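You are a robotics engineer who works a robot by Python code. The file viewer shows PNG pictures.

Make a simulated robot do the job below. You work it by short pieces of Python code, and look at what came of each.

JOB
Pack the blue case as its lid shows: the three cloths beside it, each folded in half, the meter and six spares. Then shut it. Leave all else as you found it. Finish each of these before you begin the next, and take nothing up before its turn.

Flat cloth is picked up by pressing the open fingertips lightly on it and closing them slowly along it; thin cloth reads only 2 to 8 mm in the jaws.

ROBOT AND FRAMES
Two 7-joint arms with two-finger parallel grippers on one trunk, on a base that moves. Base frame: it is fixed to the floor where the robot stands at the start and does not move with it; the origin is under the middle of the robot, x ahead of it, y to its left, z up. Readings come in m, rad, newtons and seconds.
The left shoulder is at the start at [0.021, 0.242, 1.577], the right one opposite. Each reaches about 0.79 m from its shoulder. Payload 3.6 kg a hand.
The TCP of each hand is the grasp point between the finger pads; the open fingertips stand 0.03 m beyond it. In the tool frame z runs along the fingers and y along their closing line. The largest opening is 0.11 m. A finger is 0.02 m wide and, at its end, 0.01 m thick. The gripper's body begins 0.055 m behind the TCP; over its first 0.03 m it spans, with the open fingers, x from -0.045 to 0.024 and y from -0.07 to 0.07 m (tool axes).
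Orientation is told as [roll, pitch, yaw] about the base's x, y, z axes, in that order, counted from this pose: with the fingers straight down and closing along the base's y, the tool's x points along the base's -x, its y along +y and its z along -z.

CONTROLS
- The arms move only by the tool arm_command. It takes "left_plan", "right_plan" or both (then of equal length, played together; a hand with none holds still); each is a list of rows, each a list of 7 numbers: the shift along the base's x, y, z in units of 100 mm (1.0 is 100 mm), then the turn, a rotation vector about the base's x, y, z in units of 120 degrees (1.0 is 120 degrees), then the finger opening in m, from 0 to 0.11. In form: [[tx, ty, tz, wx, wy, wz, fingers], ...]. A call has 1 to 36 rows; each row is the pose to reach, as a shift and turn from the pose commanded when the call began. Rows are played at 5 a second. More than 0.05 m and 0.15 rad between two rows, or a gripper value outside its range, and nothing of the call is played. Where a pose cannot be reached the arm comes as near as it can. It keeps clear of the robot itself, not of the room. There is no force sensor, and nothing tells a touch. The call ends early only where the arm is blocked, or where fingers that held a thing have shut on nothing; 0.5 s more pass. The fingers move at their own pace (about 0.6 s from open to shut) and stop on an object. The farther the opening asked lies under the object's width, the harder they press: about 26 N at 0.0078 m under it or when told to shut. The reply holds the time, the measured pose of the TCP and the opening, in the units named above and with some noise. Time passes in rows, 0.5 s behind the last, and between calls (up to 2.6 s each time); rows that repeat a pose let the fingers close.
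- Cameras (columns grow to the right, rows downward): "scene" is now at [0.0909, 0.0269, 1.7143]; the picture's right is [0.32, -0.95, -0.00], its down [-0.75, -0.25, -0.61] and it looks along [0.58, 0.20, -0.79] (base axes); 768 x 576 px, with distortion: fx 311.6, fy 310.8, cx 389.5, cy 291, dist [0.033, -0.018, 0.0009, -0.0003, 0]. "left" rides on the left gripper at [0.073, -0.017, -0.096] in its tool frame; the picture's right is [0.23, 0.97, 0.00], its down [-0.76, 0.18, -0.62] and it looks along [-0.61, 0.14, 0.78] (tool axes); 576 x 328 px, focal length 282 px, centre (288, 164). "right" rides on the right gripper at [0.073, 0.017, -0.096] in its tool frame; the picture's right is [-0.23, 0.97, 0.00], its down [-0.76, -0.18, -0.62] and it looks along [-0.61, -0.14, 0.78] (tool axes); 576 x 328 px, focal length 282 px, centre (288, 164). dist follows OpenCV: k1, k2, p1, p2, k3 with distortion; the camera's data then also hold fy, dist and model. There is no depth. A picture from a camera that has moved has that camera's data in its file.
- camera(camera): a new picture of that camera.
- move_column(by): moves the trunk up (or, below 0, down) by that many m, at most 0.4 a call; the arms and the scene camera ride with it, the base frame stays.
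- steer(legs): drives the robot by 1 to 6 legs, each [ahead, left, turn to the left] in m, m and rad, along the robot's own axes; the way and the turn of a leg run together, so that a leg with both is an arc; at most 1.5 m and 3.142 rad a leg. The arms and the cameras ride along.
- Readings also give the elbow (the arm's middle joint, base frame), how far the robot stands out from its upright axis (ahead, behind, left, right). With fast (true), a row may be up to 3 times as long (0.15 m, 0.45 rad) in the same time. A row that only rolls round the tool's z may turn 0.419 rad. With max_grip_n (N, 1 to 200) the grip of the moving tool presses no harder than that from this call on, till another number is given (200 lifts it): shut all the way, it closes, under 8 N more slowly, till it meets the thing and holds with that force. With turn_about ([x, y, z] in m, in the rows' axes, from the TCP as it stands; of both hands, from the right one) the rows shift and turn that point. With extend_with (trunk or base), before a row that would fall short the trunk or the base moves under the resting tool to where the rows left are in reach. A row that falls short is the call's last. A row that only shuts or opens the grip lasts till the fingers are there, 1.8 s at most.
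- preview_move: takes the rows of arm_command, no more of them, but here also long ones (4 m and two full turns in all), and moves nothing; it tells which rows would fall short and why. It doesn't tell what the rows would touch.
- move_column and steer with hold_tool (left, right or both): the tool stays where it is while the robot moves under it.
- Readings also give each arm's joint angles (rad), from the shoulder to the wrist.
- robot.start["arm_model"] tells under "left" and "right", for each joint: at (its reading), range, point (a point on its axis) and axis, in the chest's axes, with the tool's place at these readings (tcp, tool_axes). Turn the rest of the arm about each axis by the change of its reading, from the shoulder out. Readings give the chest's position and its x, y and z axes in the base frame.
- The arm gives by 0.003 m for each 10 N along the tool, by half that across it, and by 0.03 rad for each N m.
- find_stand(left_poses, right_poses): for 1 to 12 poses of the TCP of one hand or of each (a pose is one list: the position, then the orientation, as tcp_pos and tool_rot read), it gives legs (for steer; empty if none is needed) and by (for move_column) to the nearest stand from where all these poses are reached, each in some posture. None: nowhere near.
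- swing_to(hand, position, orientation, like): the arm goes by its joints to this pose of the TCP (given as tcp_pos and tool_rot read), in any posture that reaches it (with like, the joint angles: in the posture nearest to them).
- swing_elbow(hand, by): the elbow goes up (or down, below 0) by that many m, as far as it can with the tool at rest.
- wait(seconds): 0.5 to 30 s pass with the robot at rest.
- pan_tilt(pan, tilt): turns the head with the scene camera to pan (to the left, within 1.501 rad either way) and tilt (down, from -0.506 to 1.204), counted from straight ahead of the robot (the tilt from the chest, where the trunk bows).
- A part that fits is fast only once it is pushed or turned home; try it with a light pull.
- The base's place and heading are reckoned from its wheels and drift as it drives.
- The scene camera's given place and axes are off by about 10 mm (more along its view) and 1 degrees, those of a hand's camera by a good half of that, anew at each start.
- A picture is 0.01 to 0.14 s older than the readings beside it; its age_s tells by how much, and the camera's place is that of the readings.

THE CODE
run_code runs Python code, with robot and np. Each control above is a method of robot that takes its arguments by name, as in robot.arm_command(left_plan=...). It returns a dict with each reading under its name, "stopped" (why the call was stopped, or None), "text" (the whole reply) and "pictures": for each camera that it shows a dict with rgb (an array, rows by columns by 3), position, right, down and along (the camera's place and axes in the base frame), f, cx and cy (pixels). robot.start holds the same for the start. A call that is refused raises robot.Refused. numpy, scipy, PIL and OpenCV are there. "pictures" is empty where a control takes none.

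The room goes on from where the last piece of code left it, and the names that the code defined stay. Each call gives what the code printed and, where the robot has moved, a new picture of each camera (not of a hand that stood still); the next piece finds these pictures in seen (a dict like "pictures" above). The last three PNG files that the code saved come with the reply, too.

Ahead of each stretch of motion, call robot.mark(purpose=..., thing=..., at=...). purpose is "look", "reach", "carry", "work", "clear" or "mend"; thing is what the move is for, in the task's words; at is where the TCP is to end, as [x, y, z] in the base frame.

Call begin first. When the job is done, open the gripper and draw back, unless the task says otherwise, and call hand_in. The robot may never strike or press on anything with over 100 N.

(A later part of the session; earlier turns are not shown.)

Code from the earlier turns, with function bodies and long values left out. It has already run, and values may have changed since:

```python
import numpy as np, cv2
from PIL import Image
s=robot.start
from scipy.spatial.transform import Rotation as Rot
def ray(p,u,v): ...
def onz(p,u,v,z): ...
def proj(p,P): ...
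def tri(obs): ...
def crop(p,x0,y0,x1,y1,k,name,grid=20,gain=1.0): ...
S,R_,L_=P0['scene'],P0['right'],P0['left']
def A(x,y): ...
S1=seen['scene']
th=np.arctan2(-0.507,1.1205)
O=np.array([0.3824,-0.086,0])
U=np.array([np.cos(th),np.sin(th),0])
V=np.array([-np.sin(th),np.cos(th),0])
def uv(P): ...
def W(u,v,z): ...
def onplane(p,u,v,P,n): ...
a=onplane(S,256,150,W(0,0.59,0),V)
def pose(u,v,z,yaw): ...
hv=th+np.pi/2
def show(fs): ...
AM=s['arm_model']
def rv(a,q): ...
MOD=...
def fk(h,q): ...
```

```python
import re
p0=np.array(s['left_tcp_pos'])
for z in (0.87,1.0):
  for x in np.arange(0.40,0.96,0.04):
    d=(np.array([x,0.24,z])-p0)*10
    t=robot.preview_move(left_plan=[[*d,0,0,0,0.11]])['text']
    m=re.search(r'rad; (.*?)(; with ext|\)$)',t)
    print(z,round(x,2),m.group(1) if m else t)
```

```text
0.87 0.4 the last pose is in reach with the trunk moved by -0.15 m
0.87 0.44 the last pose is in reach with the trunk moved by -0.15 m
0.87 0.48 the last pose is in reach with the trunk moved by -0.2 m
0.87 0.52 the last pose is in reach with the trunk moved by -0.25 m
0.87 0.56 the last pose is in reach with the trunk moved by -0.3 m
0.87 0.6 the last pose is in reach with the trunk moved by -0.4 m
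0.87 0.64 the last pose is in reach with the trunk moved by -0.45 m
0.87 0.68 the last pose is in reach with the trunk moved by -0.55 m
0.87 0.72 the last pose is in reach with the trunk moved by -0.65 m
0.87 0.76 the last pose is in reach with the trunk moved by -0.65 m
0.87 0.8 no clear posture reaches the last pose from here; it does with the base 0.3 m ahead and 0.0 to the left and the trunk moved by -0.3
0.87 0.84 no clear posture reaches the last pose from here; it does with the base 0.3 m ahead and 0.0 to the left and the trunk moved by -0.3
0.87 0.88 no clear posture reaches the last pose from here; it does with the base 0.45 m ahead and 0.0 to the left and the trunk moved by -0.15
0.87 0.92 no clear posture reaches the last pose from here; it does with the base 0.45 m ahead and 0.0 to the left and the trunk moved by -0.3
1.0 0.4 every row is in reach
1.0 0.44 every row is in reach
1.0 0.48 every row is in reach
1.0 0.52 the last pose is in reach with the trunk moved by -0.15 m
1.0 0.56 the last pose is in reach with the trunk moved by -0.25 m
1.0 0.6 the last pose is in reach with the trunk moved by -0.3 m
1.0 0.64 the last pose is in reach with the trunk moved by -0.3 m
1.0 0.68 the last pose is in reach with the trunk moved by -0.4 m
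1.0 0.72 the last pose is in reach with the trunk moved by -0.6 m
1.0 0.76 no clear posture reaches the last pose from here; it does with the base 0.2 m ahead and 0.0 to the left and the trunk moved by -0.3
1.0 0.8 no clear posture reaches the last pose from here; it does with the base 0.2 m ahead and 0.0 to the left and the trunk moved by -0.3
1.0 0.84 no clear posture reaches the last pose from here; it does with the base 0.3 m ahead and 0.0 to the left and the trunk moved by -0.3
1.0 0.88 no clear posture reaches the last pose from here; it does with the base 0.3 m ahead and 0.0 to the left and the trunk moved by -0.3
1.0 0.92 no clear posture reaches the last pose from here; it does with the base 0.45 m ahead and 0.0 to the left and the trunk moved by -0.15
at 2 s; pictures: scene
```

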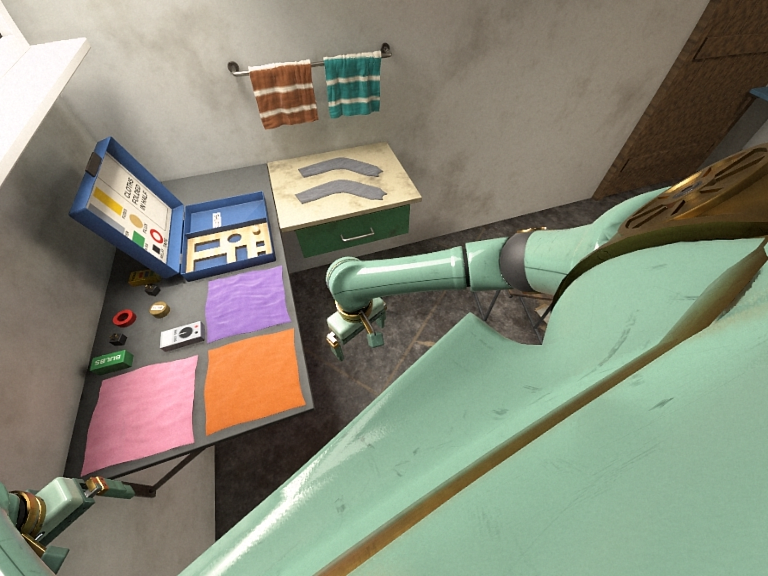

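```python
for pt in [(290,480),(350,483),(400,487),(450,505),(500,540),(535,572)]:
    print(pt,onz(S,*pt,0.0),onz(S,*pt,0.3),onz(S,*pt,1.45))
for pt in [(185,574),(300,470),(400,380),(470,313)]:
    print(pt,onz(S1,*pt,0.0),onz(S1,*pt,0.3),onz(S1,*pt,1.45))
def stand_uv(f):
    if f.get('legs') is None: return None
    x,y,h=0,0,0
    for a,l,t in f['legs']:
        x+=a*np.cos(h)-l*np.sin(h);y+=a*np.sin(h)+l*np.cos(h);h+=t
    return uv([x,y,0])[:2],round(np.degrees(h-th)),f['by']
for P in [(0.62,0.47,0.87),(0.46,0.51,0.87),(0.31,0.52,0.87),(0.85,0.4,1.2),(1.1,0.5,0.9),(1.0,-0.3,0.9),(1.15,0.1,0.9),(0.1,0.8,0.9)]:
    for k in('left_poses','right_poses'):
        print(P,k,stand_uv(robot.find_stand(**{k:[pose(*P,hv)]})))
```

```text
(290, 480) [0.1353 0.5349 0.    ] [0.1275 0.446  0.3   ] [0.0977 0.1052 1.45  ]
(350, 483) [0.2133 0.2634 0.    ] [0.1919 0.222  0.3   ] [0.1098 0.0634 1.45  ]
(400, 487) [0.273  0.0373 0.    ] [0.2411 0.0355 0.3   ] [0.119  0.0285 1.45  ]
(450, 505) [ 0.2805 -0.1963  0.    ] [ 0.2473 -0.1572  0.3   ] [ 0.1201 -0.0075  1.45  ]
(500, 540) [ 0.2289 -0.4226  0.    ] [ 0.2048 -0.3439  0.3   ] [ 0.1122 -0.0424  1.45  ]
(535, 572) [ 0.1713 -0.5689  0.    ] [ 0.1572 -0.4646  0.3   ] [ 0.1033 -0.065   1.45  ]
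(185, 574) [0.4966 0.6793 0.    ] [0.422  0.5505 0.3   ] [0.1358 0.0565 1.45  ]
(300, 470) [0.4891 0.1343 0.    ] [0.4158 0.101  0.3   ] [ 0.1346 -0.0266  1.45  ]
(400, 380) [ 0.4766 -0.5142  0.    ] [ 0.4055 -0.4338  0.3   ] [ 0.1327 -0.1256  1.45  ]
(470, 313) [ 0.4862 -1.1482  0.    ] [ 0.4134 -0.9566  0.3   ] [ 0.1342 -0.2223  1.45  ]
(0.62, 0.47, 0.87) left_poses (array([ 0.3174, -0.1736]), 24, -0.5)
(0.62, 0.47, 0.87) right_poses (array([ 0.2865, -0.1053]), 114, -0.4)
(0.46, 0.51, 0.87) left_poses (array([-0.0731,  0.1436]), -6, -0.4)
(0.46, 0.51, 0.87) right_poses (array([-0.104,  0.212]), 84, -0.3)
(0.31, 0.52, 0.87) left_poses (array([-0.2098,  0.0818]), 9, -0.5)
(0.31, 0.52, 0.87) right_poses (array([-0.2033,  0.2494]), 39, -0.5)
(0.85, 0.4, 1.2) left_poses (array([ 0.5533, -0.1492]), 9, 0.0)
(0.85, 0.4, 1.2) right_poses (array([ 0.454 , -0.1118]), 114, 0.0)
(1.1, 0.5, 0.9) left_poses None
(1.1, 0.5, 0.9) right_poses (array([ 0.5224, -0.0808]), 114, -0.4)
(1.0, -0.3, 0.9) left_poses (array([ 0.5403, -0.4843]), 24, -0.5)
(1.0, -0.3, 0.9) right_poses (array([ 0.3174, -0.1736]), 24, -0.5)
(1.15, 0.1, 0.9) left_poses (array([ 0.5842, -0.2175]), -6, -0.4)
(1.15, 0.1, 0.9) right_poses (array([ 0.5533, -0.1492]), 54, -0.4)
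(0.1, 0.8, 0.9) left_poses (array([-0.1724,  0.181 ]), 24, -0.4)
(0.1, 0.8, 0.9) right_poses (array([-0.2716,  0.2185]), 84, -0.6)
at 2 s; pictures: scene
```

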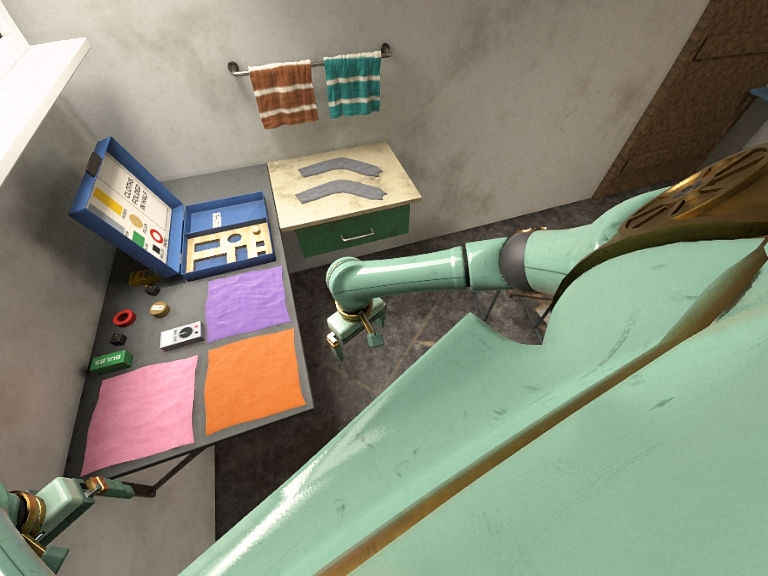

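```python
R0=np.diag([-1.,1,-1])
def Rtool(rpy): return Rot.from_euler('xyz',rpy).as_matrix()@R0
def rpy_of(R): return Rot.from_matrix(R@R0.T).as_euler('xyz')
Z=np.array([0,0,1.])
def Rt(psi,tilt=0,tdir=0):
    # psi: heading of the hand from u (deg); tilt: fingers lean toward direction tdir (deg from u)
    R=rv(Z,th+np.radians(psi))@R0
    d=np.cos(np.radians(tdir))*U+np.sin(np.radians(tdir))*V
    return rv(np.cross(d,Z),np.radians(tilt))@R
def ik(h,p,R,q0,it=80,null=None):
    q=np.array(q0,float);m=MOD[h]
    for i in range(it):
        t,Rc,pts,axs=fk(h,q)
        e=np.r_[p-t,0.3*Rot.from_matrix(R@Rc.T).as_rotvec()]
        if np.linalg.norm(e)<2e-4: break
        J=np.vstack([np.cross(axs,t-pts).T,0.3*axs.T])
        dq=J.T@np.linalg.solve(J@J.T+1e-4*np.eye(6),e)
        dq*=min(1,0.3/np.abs(dq).max())
        q=np.clip(q+dq,m['rg'][:,0]+.02,m['rg'][:,1]-.02)
    return q,np.linalg.norm(e)
def sh_dist(h,st,P,R):
    u,v,hd,zc=st;a=th+np.radians(hd);Rc=rv(Z,a);c=W(u,v,zc)
    sh=c+Rc@np.array([0.02,0.2417 if h=='left' else -0.2417,0])
    return np.linalg.norm(W(*P)-0.19*R[:,2]-sh)
tasks={'lay0':[('left',(0.93,0.26,1.0),Rt(90,25,0)),('right',(0.93,0.10,1.0),Rt(90,25,0))],
'lay1':[('left',(0.80,0.26,0.89),Rt(90,20,0)),('right',(0.80,0.10,0.89),Rt(90,20,0))],
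'purple':[('left',(0.415,0.22,0.87),Rt(90)),('right',(0.415,0.06,0.87),Rt(90))],
'orange':[('left',(0.135,0.22,0.87),Rt(90)),('right',(0.135,0.06,0.87),Rt(90))],
'pink':[('left',(0.135,0.50,0.87),Rt(90)),('right',(0.135,0.34,0.87),Rt(90))],
'pinkT':[('left',(0.135,0.50,0.87),Rt(90,20,90)),('right',(0.135,0.34,0.87),Rt(90,20,90))],
'pinkU':[('left',(0.055,0.42,0.87),Rt(0)),('right',(0.215,0.42,0.87),Rt(0))]}
for st in [(0.5,-0.2,60,1.25),(0.5,-0.2,45,1.25),(0.5,-0.18,75,1.25),(0.2,-0.2,75,1.25),(0.05,-0.18,75,1.25),(-0.2,0.05,40,1.25),(0.135,-0.16,90,1.25)]:
    print(st,{k:[round(sh_dist(h,st,P,R),3) for h,P,R in T] for k,T in tasks.items()})
```

```text
(0.5, -0.2, 60, 1.25) {'lay0': [np.float64(0.641), np.float64(0.431)], 'lay1': [np.float64(0.57), np.float64(0.443)], 'purple': [np.float64(0.359), np.float64(0.511)], 'orange': [np.float64(0.378), np.float64(0.714)], 'pink': [np.float64(0.616), np.float64(0.89)], 'pinkT': [np.float64(0.561), np.float64(0.847)], 'pinkU': [np.float64(0.573), np.float64(0.902)]}
(0.5, -0.2, 45, 1.25) {'lay0': [np.float64(0.582), np.float64(0.492)], 'lay1': [np.float64(0.512), np.float64(0.494)], 'purple': [np.float64(0.311), np.float64(0.532)], 'orange': [np.float64(0.367), np.float64(0.716)], 'pink': [np.float64(0.587), np.float64(0.908)], 'pinkT': [np.float64(0.535), np.float64(0.862)], 'pinkU': [np.float64(0.555), np.float64(0.928)]}
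(0.5, -0.18, 75, 1.25) {'lay0': [np.float64(0.684), np.float64(0.351)], 'lay1': [np.float64(0.613), np.float64(0.371)], 'purple': [np.float64(0.397), np.float64(0.47)], 'orange': [np.float64(0.395), np.float64(0.693)], 'pink': [np.float64(0.642), np.float64(0.847)], 'pinkT': [np.float64(0.586), np.float64(0.808)], 'pinkU': [np.float64(0.593), np.float64(0.851)]}
(0.2, -0.2, 75, 1.25) {'lay0': [np.float64(0.959), np.float64(0.541)], 'lay1': [np.float64(0.871), np.float64(0.488)], 'purple': [np.float64(0.589), np.float64(0.359)], 'orange': [np.float64(0.421), np.float64(0.469)], 'pink': [np.float64(0.667), np.float64(0.684)], 'pinkT': [np.float64(0.611), np.float64(0.634)], 'pinkU': [np.float64(0.577), np.float64(0.725)]}
(0.05, -0.18, 75, 1.25) {'lay0': [np.float64(1.091), np.float64(0.652)], 'lay1': [np.float64(0.998), np.float64(0.58)], 'purple': [np.float64(0.699), np.float64(0.364)], 'orange': [np.float64(0.485), np.float64(0.374)], 'pink': [np.float64(0.701), np.float64(0.614)], 'pinkT': [np.float64(0.65), np.float64(0.559)], 'pinkU': [np.float64(0.599), np.float64(0.675)]}
(-0.2, 0.05, 40, 1.25) {'lay0': [np.float64(1.192), np.float64(0.91)], 'lay1': [np.float64(1.09), np.float64(0.816)], 'purple': [np.float64(0.779), np.float64(0.516)], 'orange': [np.float64(0.512), np.float64(0.31)], 'pink': [np.float64(0.57), np.float64(0.526)], 'pinkT': [np.float64(0.549), np.float64(0.475)], 'pinkU': [np.float64(0.471), np.float64(0.624)]}
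(0.135, -0.16, 90, 1.25) {'lay0': [np.float64(1.04), np.float64(0.536)], 'lay1': [np.float64(0.949), np.float64(0.468)], 'purple': [np.float64(0.662), np.float64(0.279)], 'orange': [np.float64(0.473), np.float64(0.367)], 'pink': [np.float64(0.71), np.float64(0.57)], 'pinkT': [np.float64(0.655), np.float64(0.521)], 'pinkU': [np.float64(0.613), np.float64(0.613)]}
at 2 s; pictures: none, as the robot has not moved
```

```python
robot.mark(purpose="reach",thing="pink cloth",at=list(W(0.135,0.5,0.87)))
r=robot.pan_tilt(pan=0.15,tilt=1.0)
S2=r['pictures'].get('scene') or robot.camera(camera='scene')['pictures']['scene']
r=robot.move_column(by=-0.32,hold_tool='both')
print(r['text'])
Image.fromarray(S2['rgb']).save('a.png')
```

```text
clock: 4.1
left_tcp_pos: [0.398, 0.2906, 1.0776]
left_tool_rot: [-0.002, 0.0, 0.135]
left_opening: 0.1101
left_joint angles: [0.243, -0.148, 0.342, 1.484, 0.471, -2.046, 0.497]
left_elbow: [0.1209, 0.205, 1.27]
left hand out of reach, approached as far as the arm can: row 1
right_tcp_pos: [0.3594, -0.2385, 1.0709]
right_tool_rot: [0.005, 0.003, 0.009]
right_opening: 0.1101
right_joint angles: [0.475, 0.693, -1.03, 1.63, 1.264, -1.618, 1.267]
right_elbow: [0.1499, -0.4221, 1.3431]
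trunk travel left (down, up): [-0.678, 0.085]
robot x, y, heading: [0.0025, -0.0005, -0.002]
stands out: [0.45, 0.31, 0.36, 0.5]
chest position: [0.0014, -0.0004, 1.564]
chest axes: [[1.0, 0.0, -0.0022], [0.0, 1.0, 0.0002], [0.0022, -0.0002, 1.0]]
head pan, tilt: [0.15, 0.998]
at 4 s; pictures: scene, a.png
```

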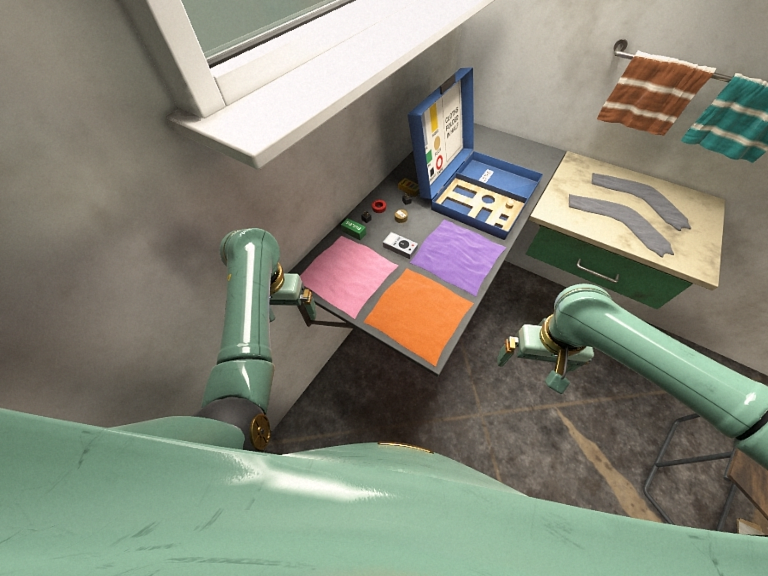

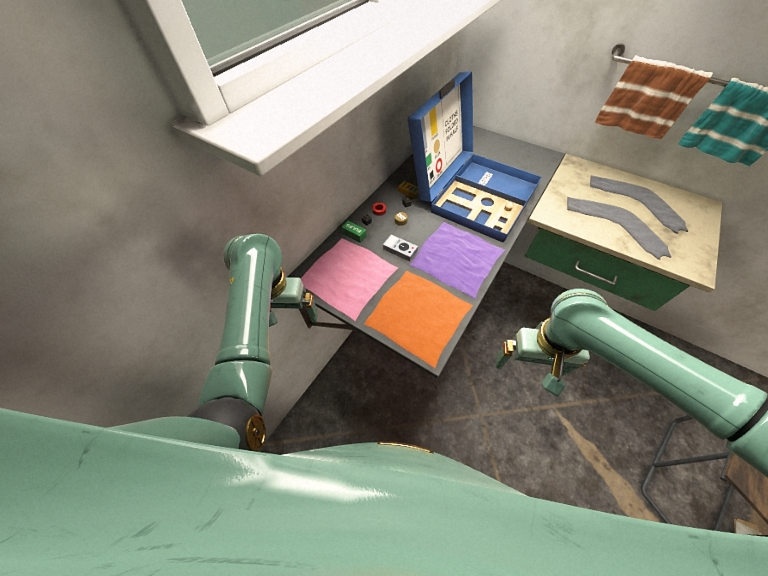

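```python
def brief(r):
    ks=['stopped','clock','left_tcp_pos','left_tool_rot','left_opening','left_joint angles','left_elbow','right_tcp_pos','right_tool_rot','right_opening','right_joint angles','right_elbow','robot x, y, heading','stands out','chest position']
    extra=[k for k in r if k not in ks+['text','pictures','chest axes','head pan, tilt','trunk travel left (down, up)','arm_model']]
    print('t',r['clock'],'stopped',r['stopped'],{k:r[k] for k in extra})
    for h in('left','right'):
        print(h[0],'uvz',uv(r[h+'_tcp_pos']),'rot',r[h+'_tool_rot'],'op',r[h+'_opening'],'elb',uv(r[h+'_elbow']),'q',r[h+'_joint angles'])
    b=r['robot x, y, heading'];print('base',uv([b[0],b[1],0])[:2],round(np.degrees(b[2]-th),1),'out',r['stands out'],'chest',uv(r['chest position']),r['chest axes'][2])
    global last; last=r
r=robot.swing_elbow(hand='left',by=0.09);brief(r)
if r['left_elbow'][1]>0.33:
    r=robot.move_column(by=-0.30,hold_tool='both');brief(r)
```

```text
t 6.2 stopped None {}
l uvz [-0.1408  0.3497  1.077 ] rot [-0.004, -0.002, 0.133] op 0.1101 elb [-0.4149  0.3807  1.359 ] q [0.538, 0.73, -0.99, 1.48, 1.333, -1.559, 1.21]
r uvz [ 0.0419 -0.1481  1.0705] rot [0.005, 0.003, 0.009] op 0.1101 elb [-0.0738 -0.4008  1.3429] q [0.473, 0.691, -1.03, 1.625, 1.262, -1.616, 1.264]
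base [-0.3814 -0.0787] 24.2 out [0.46, 0.31, 0.51, 0.5] chest [-0.3826 -0.0788  1.5645] [0.0021, 0.0, 1.0]
t 11.2 stopped None {}
l uvz [-0.1411  0.3499  1.0774] rot [0.001, -0.003, 0.136] op 0.1101 elb [-0.3985  0.4675  1.202 ] q [1.201, 1.07, -1.009, 2.103, 2.286, -2.279, 1.923]
r uvz [ 0.0424 -0.1483  1.0711] rot [0.0, 0.003, 0.011] op 0.1101 elb [ 0.0282 -0.4297  1.1941] q [1.211, 0.99, -1.061, 2.264, 2.307, -2.297, 2.026]
base [-0.3814 -0.0787] 24.2 out [0.45, 0.31, 0.58, 0.56] chest [-0.3549 -0.0661  1.265 ] [0.087, 0.0, 0.9962]
at 11 s; pictures: scene
```

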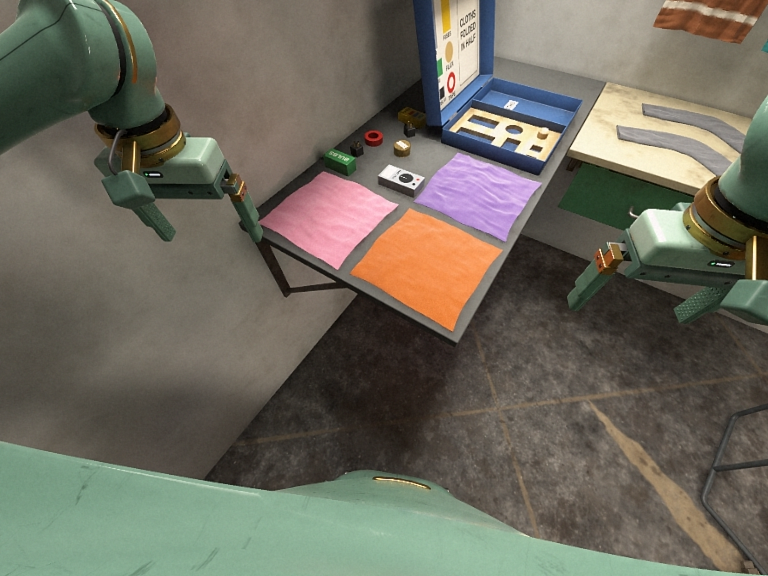

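```python
S3=seen['scene']
for pt in [(380,470),(280,490),(520,530)]: print(onz(S3,*pt,0.0),onz(S3,*pt,0.6),onz(S3,*pt,1.05))
def mask(p,col,k=4):
    a=cv2.resize(p['rgb'],None,fx=k,fy=k,interpolation=cv2.INTER_CUBIC).astype(float)
    r,g,b=a[...,0],a[...,1],a[...,2]
    if col=='or': m=(r-b>70)&(r-g>35)&(g-b>25)&(r>150)
    if col=='pk': m=(r-g>28)&(b-g>6)&(r-b>15)&(r>130)
    if col=='pu': m=(b-g>35)&(r-g>18)&(b>r)
    m=cv2.morphologyEx(m.astype(np.uint8),cv2.MORPH_CLOSE,np.ones((5,5),np.uint8))
    cs,_=cv2.findContours(m,cv2.RETR_EXTERNAL,cv2.CHAIN_APPROX_NONE)
    c=max(cs,key=cv2.contourArea)[:,0,:]
    return (c+.5)/k-.5
def onzs(p,px,z):
    px=np.asarray(px,float)
    if p.get('dist') is not None:
        K=np.array([[p['f'],0,p['cx']],[0,p.get('fy',p['f']),p['cy']],[0,0,1.]])
        xy=cv2.undistortPoints(px[:,None,:],K,np.array(p['dist'],float))[:,0]
    else: xy=(px-[p['cx'],p['cy']])/p['f']
    d=xy[:,:1]*p['right']+xy[:,1:]*p['down']+p['along'];o=np.array(p['position'])
    return o+d*((z-o[2])/d[:,2])[:,None]
def uvs(P): P=np.asarray(P)-O; return np.stack([P@U,P@V,P[:,2]],1)
def corners(p,col,z=0.84):
    c=mask(p,col);Q=uvs(onzs(p,c,z));out=[]
    for sx,sy in[(-1,-1),(1,-1),(1,1),(-1,1)]:
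        i=np.argmax(sx*Q[:,0]+sy*Q[:,1]);out.append((c[i],Q[i,:2]))
    return out
for col in('or','pk','pu'):
    for n,p in [('S',S),('S1',S1),('S2',S2),('S3',S3)]:
        print(col,n,' '.join(str(np.round(q,3)) for c,q in corners(p,col)))
crop(S3,240,0,620,360,4,'a.png')
crop(S3,540,170,768,340,5,'b.png');crop(S3,90,100,290,260,6,'c.png')
```

```text
[0.1959 0.059  0.    ] [0.1667 0.0386 0.6   ] [0.1448 0.0233 1.05  ]
[0.0781 0.4174 0.    ] [0.0996 0.2427 0.6   ] [0.1158 0.1117 1.05  ]
[ 0.0913 -0.459   0.    ] [ 0.1071 -0.2564  0.6   ] [ 0.119  -0.1045  1.05  ]
or S [0.014 0.017] [0.258 0.015] [0.26  0.267] [0.016 0.267]
or S1 [0.007 0.039] [0.254 0.035] [0.259 0.286] [0.014 0.289]
or S2 [0.012 0.023] [0.259 0.02 ] [0.262 0.27 ] [0.015 0.271]
or S3 [0.015 0.025] [0.262 0.023] [0.265 0.273] [0.019 0.276]
pk S [0.012 0.299] [0.258 0.299] [0.256 0.542] [0.046 0.546]
pk S1 [0.007 0.32 ] [0.253 0.316] [0.258 0.561] [0.017 0.571]
pk S2 [0.01  0.303] [0.256 0.304] [0.254 0.547] [0.042 0.549]
pk S3 [0.013 0.308] [0.26  0.306] [0.254 0.551] [0.029 0.556]
pu S [0.29 0.02] [0.536 0.019] [0.54  0.264] [0.292 0.265]
pu S1 [0.284 0.041] [0.526 0.039] [0.534 0.283] [0.29  0.287]
pu S2 [0.289 0.024] [0.533 0.024] [0.538 0.27 ] [0.292 0.27 ]
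pu S3 [0.292 0.028] [0.536 0.026] [0.541 0.273] [0.296 0.274]
at 11 s; pictures: a.png, b.png, c.png
```

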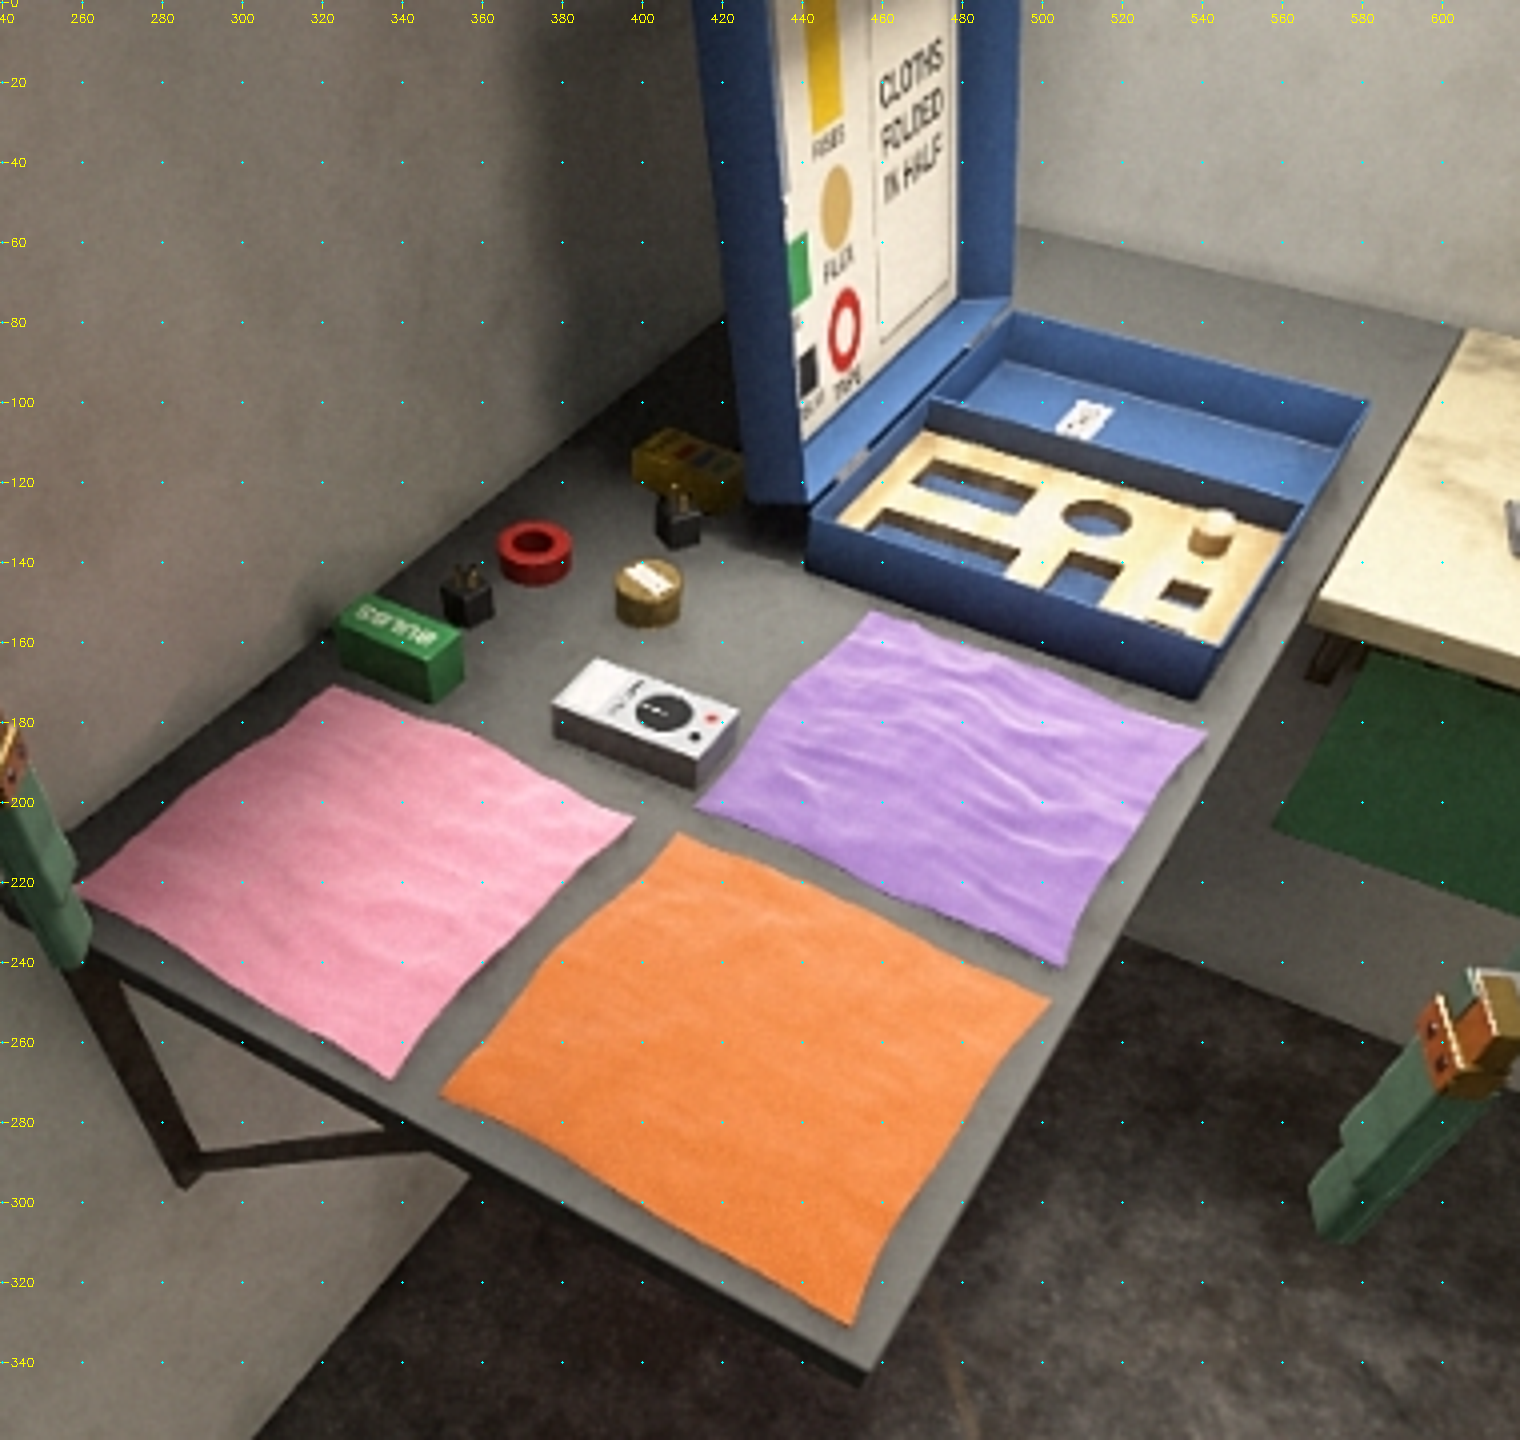

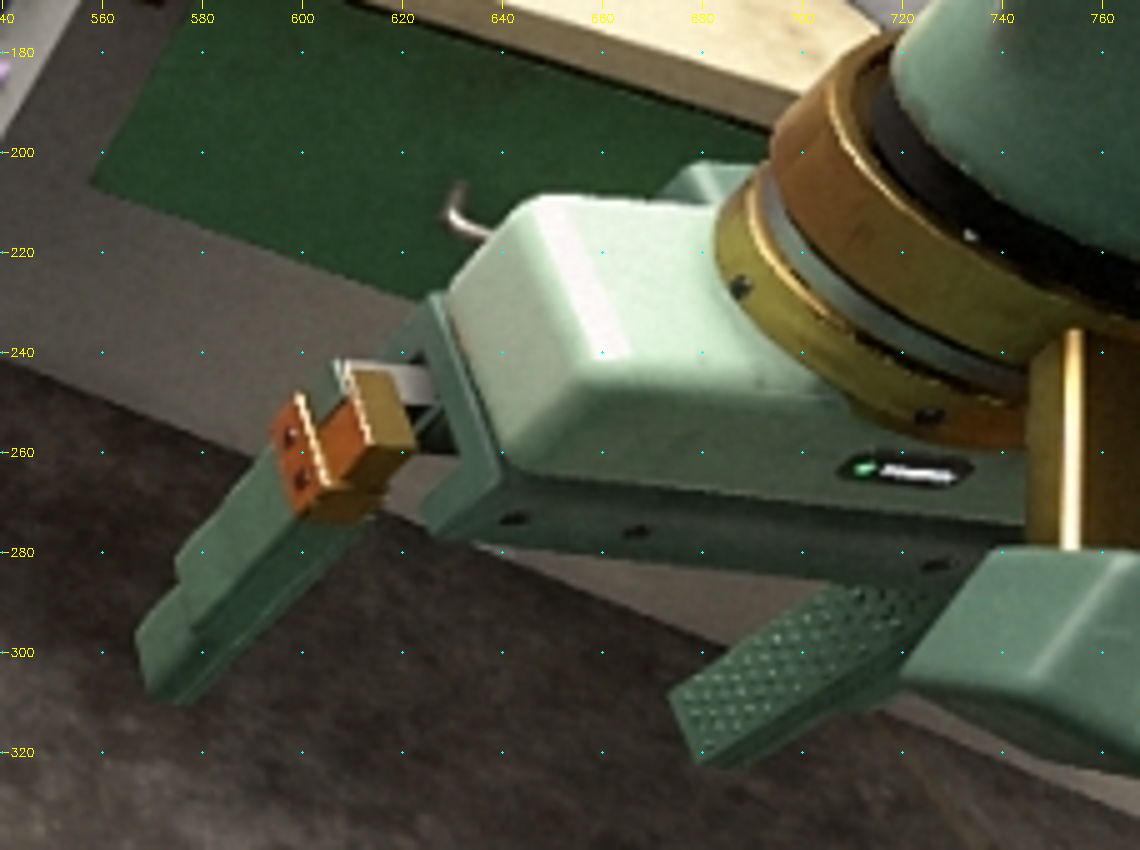

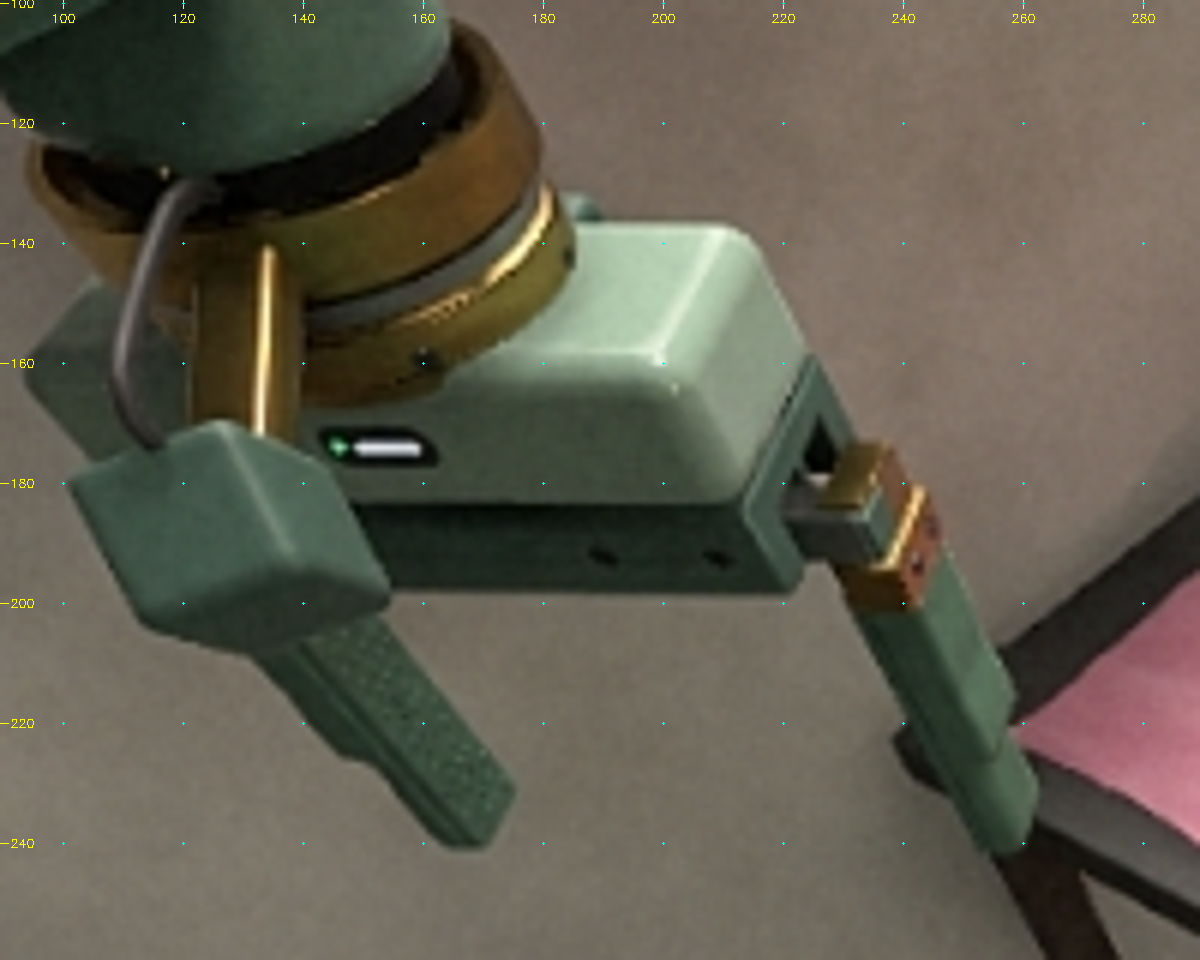

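```python
def tips(r,h,op=None):
    R=Rtool(r[h+'_tool_rot']);p=np.array(r[h+'_tcp_pos']);o=(op or r[h+'_opening'])/2
    return np.array([p+R@np.array([x,y,0.03]) for y in(-o,o) for x in(-0.01,0.01)])
print('L',proj(L_,tips(s,'left')));print('R',proj(R_,tips(s,'right')))
print('S3 L',proj(S3,tips(last,'left')));print('S3 R',proj(S3,tips(last,'right')))
def tile(items,name):
    ims=[]
    for (p,x0,y0,x1,y1,k) in items:
        crop(p,x0,y0,x1,y1,k,'/tmp/t.png',grid=10,gain=1.3);ims.append(np.array(Image.open('/tmp/t.png')))
    H=max(i.shape[0] for i in ims)
    Image.fromarray(np.hstack([np.pad(i,((0,H-i.shape[0]),(0,6),(0,0))) for i in ims])).save(name)
tile([(L_,135,70,195,140,10),(L_,375,120,435,190,10)],'a.png')
tile([(R_,140,105,200,175,10),(R_,385,55,445,125,10)],'b.png')
```

```text
L [[179.071  121.0132]
 [178.7285  84.1149]
 [380.9885 160.0958]
 [397.4609 130.3521]]
R [[198.0296 158.531 ]
 [181.8582 128.742 ]
 [399.705  119.6033]
 [400.2554  82.6359]]
S3 L [[267.405  237.0073]
 [264.3085 247.3532]
 [192.2519 235.9465]
 [187.3301 246.3044]]
S3 R [[655.2567 312.8692]
 [660.4078 326.8915]
 [564.9163 302.385 ]
 [567.525  315.7563]]
at 11 s; pictures: a.png, t.png, b.png
```

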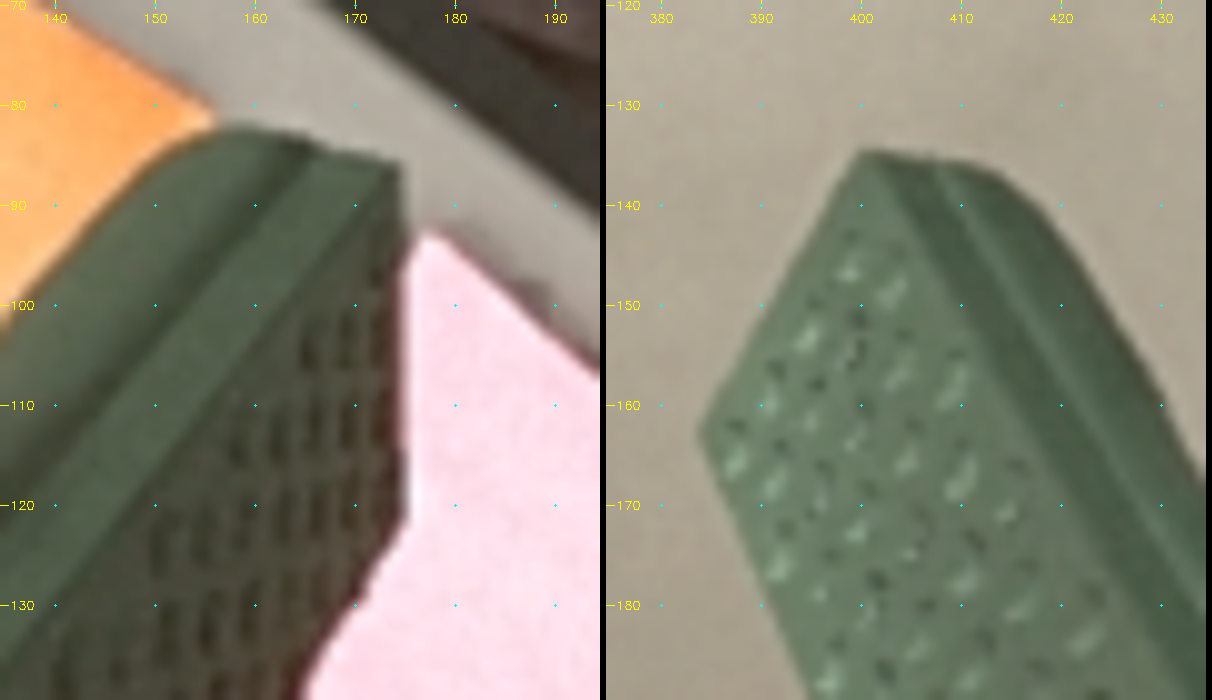

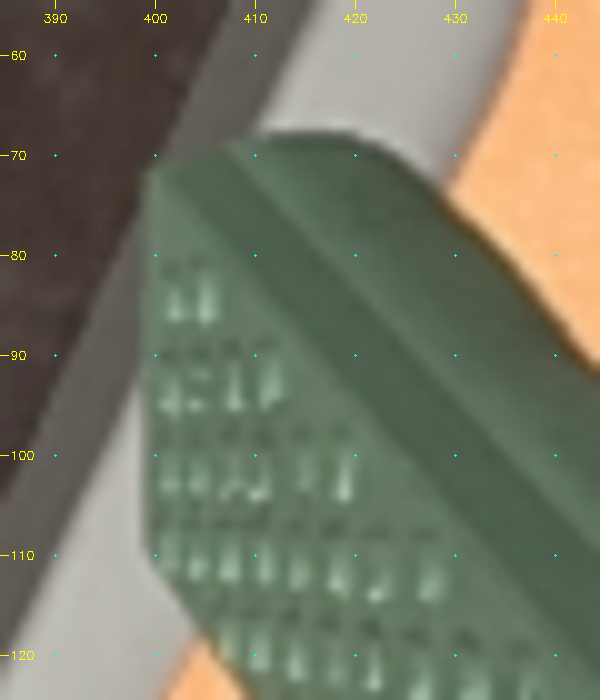

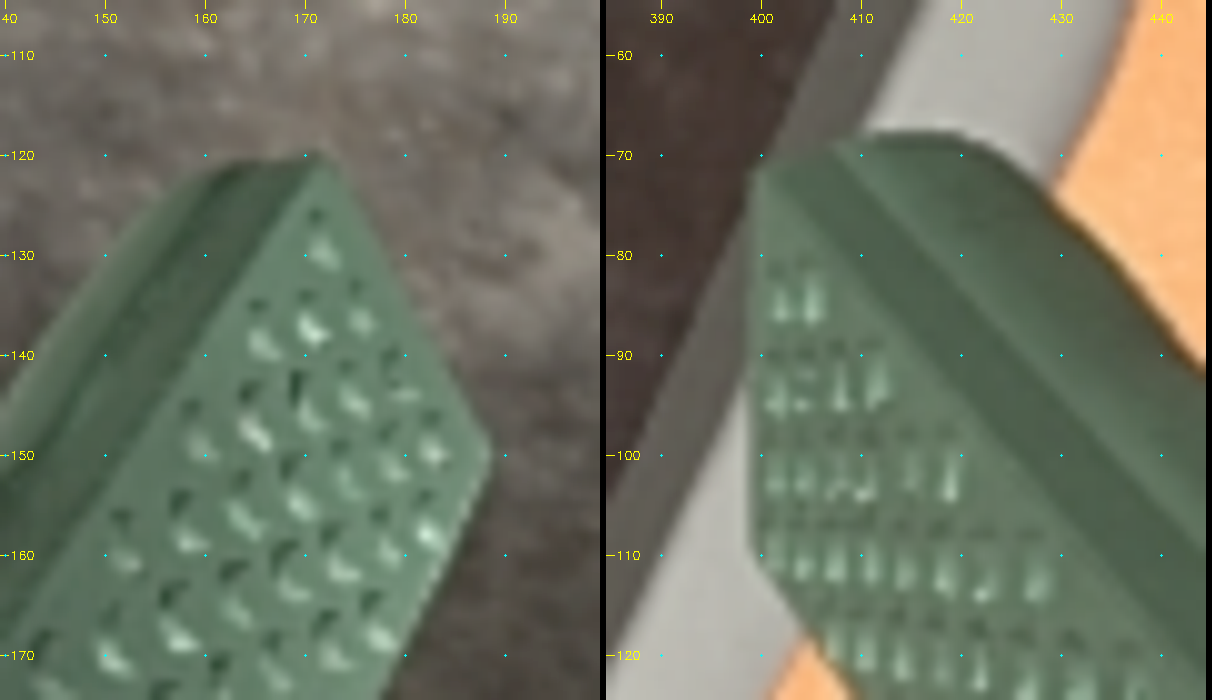

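```python
from scipy.optimize import least_squares
def corr(p,c):
    M=np.stack([p['right'],p['down'],p['along']],1).astype(float)
    u_,_,vt=np.linalg.svd(M);M=u_@vt
    M2=M@Rot.from_rotvec(c[:3]).as_matrix();q=dict(p)
    q['position']=np.array(p['position'])+M@c[3:6];q['right'],q['down'],q['along']=M2.T
    return q
views={'S':('scene',S),'S1':('scene',S1),'S2':('scene',S2),'S3':('scene',S3),'L':('left',L_),'R':('right',R_)}
obs=[]
for col in('or','pk','pu'):
    for n in('S','S1','S2','S3'):
        for i,(c,q) in enumerate(corners(views[n][1],col)):
            if (col,i)!=('pk',3): obs.append((n,f'{col}{i}',c))
obs+=[('R','or0',(446.5,31.3)),('R','or1',(363.5,188.3)),('L','pk0',(177.2,92.3)),('L','pk3',(304.3,195)),('S3','pk3',(256.5,222)),('S1','pk3',(81,475.5))]
tipobs=[('L',s,'left',[(175.4,121.7),(174.6,85.6),(383.5,162.8),(400.0,134.3)]),('R',s,'right',[(188.8,150.3),(171.8,119.3),(398.8,110.3),(399.0,71.5)]),
 ('S3',last,'left',[None,None,(175.3,231.5),(170.5,240.5)]),('S3',last,'right',[(673.2,309),(678.8,322.3),None,None])]
names=sorted({o[1] for o in obs})
X0={}
for n,k,c in obs: X0.setdefault(k,onz(views[n][1],*c,0.84)[:2])
def unpack(x): return {'scene':x[:6],'left':x[6:12],'right':x[12:18]},x[18],x[19:21],{k:x[21+2*i:23+2*i] for i,k in enumerate(names)}
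def res(x):
    C,zt,tp,X=unpack(x);cv={n:corr(p,C[c]) for n,(c,p) in views.items()};r=[]
    for n,k,c in obs: r+=list((proj(cv[n],[*X[k],zt])[0]-c)/(0.6 if n[0]=='S' else 2.0))
    for n,rd,h,px in tipobs:
        R=Rtool(rd[h+'_tool_rot']);p=np.array(rd[h+'_tcp_pos']);o=rd[h+'_opening']/2+tp[0]
        T=[p+R@np.array([a,b,0.03+tp[1]]) for b in(-o,o) for a in(-0.01,0.01)]
        for t,c in zip(T,px):
            if c: r+=list((proj(cv[n],t)[0]-c)/(3.0 if n[0]=='S' else 0.8))
    r+=list(C['scene']/[.012,.012,.012,.008,.008,.02])
    for h in('left','right'): r+=list(C[h]/[.007,.007,.007,.004,.004,.006])
    r+=list(tp/[0.0015,0.001])
    return np.array(r)
x0=np.r_[np.zeros(18),0.84,0,0,np.concatenate([X0[k] for k in names])]
sol=least_squares(res,x0,loss='soft_l1');CAL,zt,tp,X=unpack(sol.x)
cov=np.linalg.inv(sol.jac.T@sol.jac);sd=np.sqrt(np.diag(cov))
print(CAL,zt,tp,sol.cost);print(sd[:21])
for k in names: print(k,uv([*X[k],zt]))
print(np.round(res(sol.x)[-56:],1))
```

```text
{'scene': array([ 0.0092, -0.0024,  0.0048,  0.005 ,  0.0071,  0.0277]), 'left': array([-0.0047,  0.0005, -0.0043,  0.0002, -0.002 ,  0.0018]), 'right': array([-0.0107, -0.0068, -0.0054,  0.0042,  0.0027,  0.0035])} 0.8243595980568372 [ 0.0008 -0.0003] 20.32692631585929
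[0.0023 0.0024 0.0023 0.0016 0.0022 0.0021 0.0066 0.0057 0.0044 0.001  0.0012 0.0021 0.0084 0.0078 0.0038 0.0013 0.0014 0.0021 0.0032 0.0008 0.001 ]
or0 [0.0231 0.0296 0.8244]
or1 [0.268  0.0263 0.8244]
or2 [0.2733 0.275  0.8244]
or3 [0.0287 0.277  0.8244]
pk0 [0.0232 0.3086 0.8244]
pk1 [0.2686 0.307  0.8244]
pk2 [0.269  0.55   0.8244]
pk3 [0.0308 0.5595 0.8244]
pu0 [0.298  0.0312 0.8244]
pu1 [0.5416 0.0294 0.8244]
pu2 [0.5495 0.2736 0.8244]
pu3 [0.3042 0.2752 0.8244]
[-1.   1.7 -0.4 -0.2  0.5  1.2 -0.4 -0.   0.2  0.2 -0.3  0.1 -0.1  0.9  0.2 -0.6 -0.5  0.5  0.2 -1.   0.3  0.2 -0.2  0.2 -0.2 -0.1  0.3 -0.4  0.3
 -0.1  0.   0.5  0.1  0.4  0.3  0.9  0.8 -0.2  0.4  0.6  0.9  1.4 -0.7  0.1 -0.6  0.  -0.5  0.3 -1.5 -1.  -0.8  1.   0.7  0.6  0.6 -0.3]
at 11 s; pictures: none, as the robot has not moved
```

```python
from scipy.interpolate import PchipInterpolator, CubicHermiteSpline
ZT=0.823
def cam(name,r=None):
    p=(r['pictures'] if r else seen)[name]; return corr(p,CAL[name])
S3c=corr(S3,CAL['scene']);S1c=corr(S1,CAL['scene'])
print('wall',uv(onz(S3c,300,175,ZT)),uv(onz(S3c,380,110,ZT)),'corner',uv(onz(S3c,457,342,ZT)),uv(onz(S3c,605,82,ZT)))
CMD={}
def sync(r=None,hands=('left','right')):
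    r=r or last
    for h in hands: CMD[h]=[np.array(r[h+'_tcp_pos'],float),Rtool(r[h+'_tool_rot']),CMD[h][2] if h in CMD else 0.11]
sync()
def rows(h,wps):
    p0,R0_,o0=CMD[h];T=[0];Y=[np.r_[0,0,0,0,0,0,o0]];R=R0_;o=o0;P=p0
    for w in wps:
        n,P_,R__,o_=(list(w)+[None,None])[:4]
        if P_ is not None:P=np.array(P_,float)
        if R__ is not None:R=R__
        if o_ is not None:o=o_
        T.append(T[-1]+n);Y.append(np.r_[P-p0,Rot.from_matrix(R@R0_.T).as_rotvec(),o])
    T=np.array(T,float);Y=np.array(Y)
    D=PchipInterpolator(T,Y).derivative()(T) if len(T)>2 else np.zeros_like(Y)
    sl0=(Y[1]-Y[0])/(T[1]-T[0]);sl1=(Y[-1]-Y[-2])/(T[-1]-T[-2]);D[0]=0.4*sl0;D[-1]=0.2*sl1
    y=CubicHermiteSpline(T,Y,D)(np.arange(0,T[-1]+1))
    st=np.linalg.norm(np.diff(y[:,:3],axis=0),axis=1).max();sr=max((Rot.from_rotvec(y[i+1,3:6])*Rot.from_rotvec(y[i,3:6]).inv()).magnitude() for i in range(len(y)-1))
    assert st<=0.05 and sr<=0.15,(h,st,sr)
    y=y[1:].copy();y[:,:3]*=10;y[:,3:6]/=np.radians(120);y[:,6]=np.clip(y[:,6],0,0.11)
    return y.tolist(),[P,R,o]
def go(left=None,right=None,dry=False,check=True,**kw):
    a={};end={}
    for h,w in(('left',left),('right',right)):
        if w: a[h+'_plan'],end[h]=rows(h,w)
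    if dry or check:
        t=robot.preview_move(**a)['text']
        if dry or 'every row is in reach' not in t:
            print('PREVIEW:',t);return None
    r=robot.arm_command(**a,**kw);CMD.update(end);brief(r)
    for h in end: print(' err',h,np.round(1000*(uv(r[h+'_tcp_pos'])-uv(end[h][0])),1),'mm',round(Rot.from_matrix(Rtool(r[h+'_tool_rot'])@end[h][1].T).magnitude(),3))
    return r
def base(r=None):
    b=(r or last)['robot x, y, heading'];return np.array([b[0],b[1],0.]),b[2]
def to_now(P,R,st):
    # pose that, after the drive to stand st, ends at (P,R)
    b,hd=base();Rz=rv(Z,hd-(th+np.radians(st[2])));return b+Rz@(P-W(st[0],st[1],0)),Rz@R
def leg(frm,to):
    # frm,to: (u,v,deg); a leg with a turn is an arc
    a=np.radians(frm[2]);t=np.radians(to[2]-frm[2]);d=np.array(to[:2])-np.array(frm[:2])
    d=np.array([[np.cos(a),np.sin(a)],[-np.sin(a),np.cos(a)]])@d
    if abs(t)>1e-4:
        M=np.array([[np.sin(t),-(1-np.cos(t))],[1-np.cos(t),np.sin(t)]])/t;d=np.linalg.solve(M,d)
    return [float(d[0]),float(d[1]),float(t)]
def here():
    b,hd=base();q=uv(b);return (q[0],q[1],np.degrees(hd-th))
stA=(-0.19,0.05,35)
Pl,Rl=to_now(W(0.148,0.485,0.96),Rt(90),stA);Pr,Rr=to_now(W(0.148,0.305,0.96),Rt(90),stA)
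print(uv(Pl),uv(Pr),leg(here(),stA))
go(left=[(12,Pl,Rl,0.05)],right=[(12,Pr,Rr,0.05)],dry=True)
def sim(h,wps,r=None):
    r=r or last;c=np.array(r['chest position']);Rc=np.array(r['chest axes']).T;q=np.array(r[h+'_joint angles']);y,_=rows(h,wps);out=[]
    for w in y:
        P=CMD[h][0]+np.array(w[:3])/10;R=Rot.from_rotvec(np.array(w[3:6])*np.radians(120)).as_matrix()@CMD[h][1]
        q,e=ik(h,Rc.T@(P-c),Rc.T@R,q);out.append((uv(c+Rc@fk(h,q)[2][3]),q,e))
    return out
for h,P,R in(('left',Pl,Rl),('right',Pr,Rr)): print(sim(h,[(12,P,R,0.05)])[-1])
```

```text
wall [0.2256 0.5943 0.823 ] [0.6284 0.5989 0.823 ] corner [0.0086 0.0111 0.823 ] [1.222  0.0145 0.823 ]
[0.032  0.2855 0.96  ] [-0.0017  0.1086  0.96  ] [0.23031038774121518, 0.017355938370298436, 0.1879537018001646]
PREVIEW: every row is in reach
(array([-0.2436,  0.3735,  1.1362]), array([ 1.1665,  0.4539, -1.1516,  1.3943,  1.7919, -2.0464,  2.4697]), np.float64(0.00012679519473477965))
(array([-0.0147, -0.1697,  1.0718]), array([ 0.953 ,  0.0589, -1.0562,  1.5639,  1.7726, -2.4711,  1.1792]), np.float64(2.7050924885166164e-06))
at 11 s; pictures: scene
```

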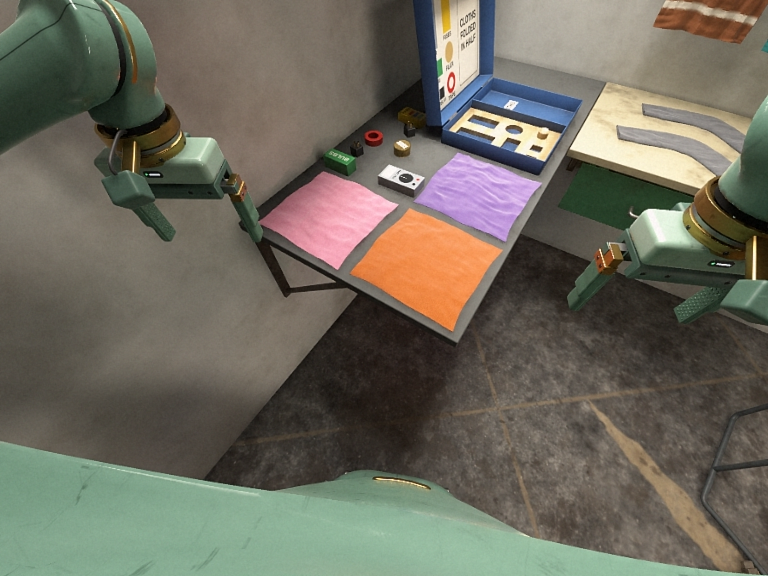

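```python
robot.mark(purpose="reach",thing="pink cloth",at=list(W(0.148,0.521,0.853)))
r=go(left=[(12,Pl,Rl,0.05)],right=[(12,Pr,Rr,0.05)])
def after(P,st):
    b,hd=base();return uv(W(st[0],st[1],0)+rv(Z,th+np.radians(st[2])-hd)@(np.array(P)-b))
print(after(last['left_elbow'],stA),after(last['right_elbow'],stA))
```

```text
t 14.5 stopped None {"left joints allow a turn about the tool's z of": [5.411, -0.524], "right joints allow a turn about the tool's z of": [1.92, -4.189]}
l uvz [0.032  0.2856 0.9593] rot [0.0, 0.0, 0.956] op 0.049 elb [-0.2437  0.3748  1.1391] q [1.178, 0.461, -1.173, 1.396, 1.796, -2.028, 2.466]
r uvz [-0.0022  0.1092  0.9589] rot [0.007, 0.004, 0.953] op 0.049 elb [-0.0034 -0.1727  1.0831] q [1.007, 0.084, -1.124, 1.559, 1.787, -2.381, 1.162]
base [-0.3814 -0.0787] 24.2 out [0.59, 0.31, 0.44, 0.31] chest [-0.3548 -0.0661  1.2644] [0.0872, 0.0, 0.9962]
 err left [ 0.1  0.1 -0.7] mm 0.002
 err right [-0.5  0.6 -1.1] mm 0.009
[-0.1395  0.5212  1.1391] [0.1988 0.0283 1.0831]
at 14 s; pictures: scene, right, left
```

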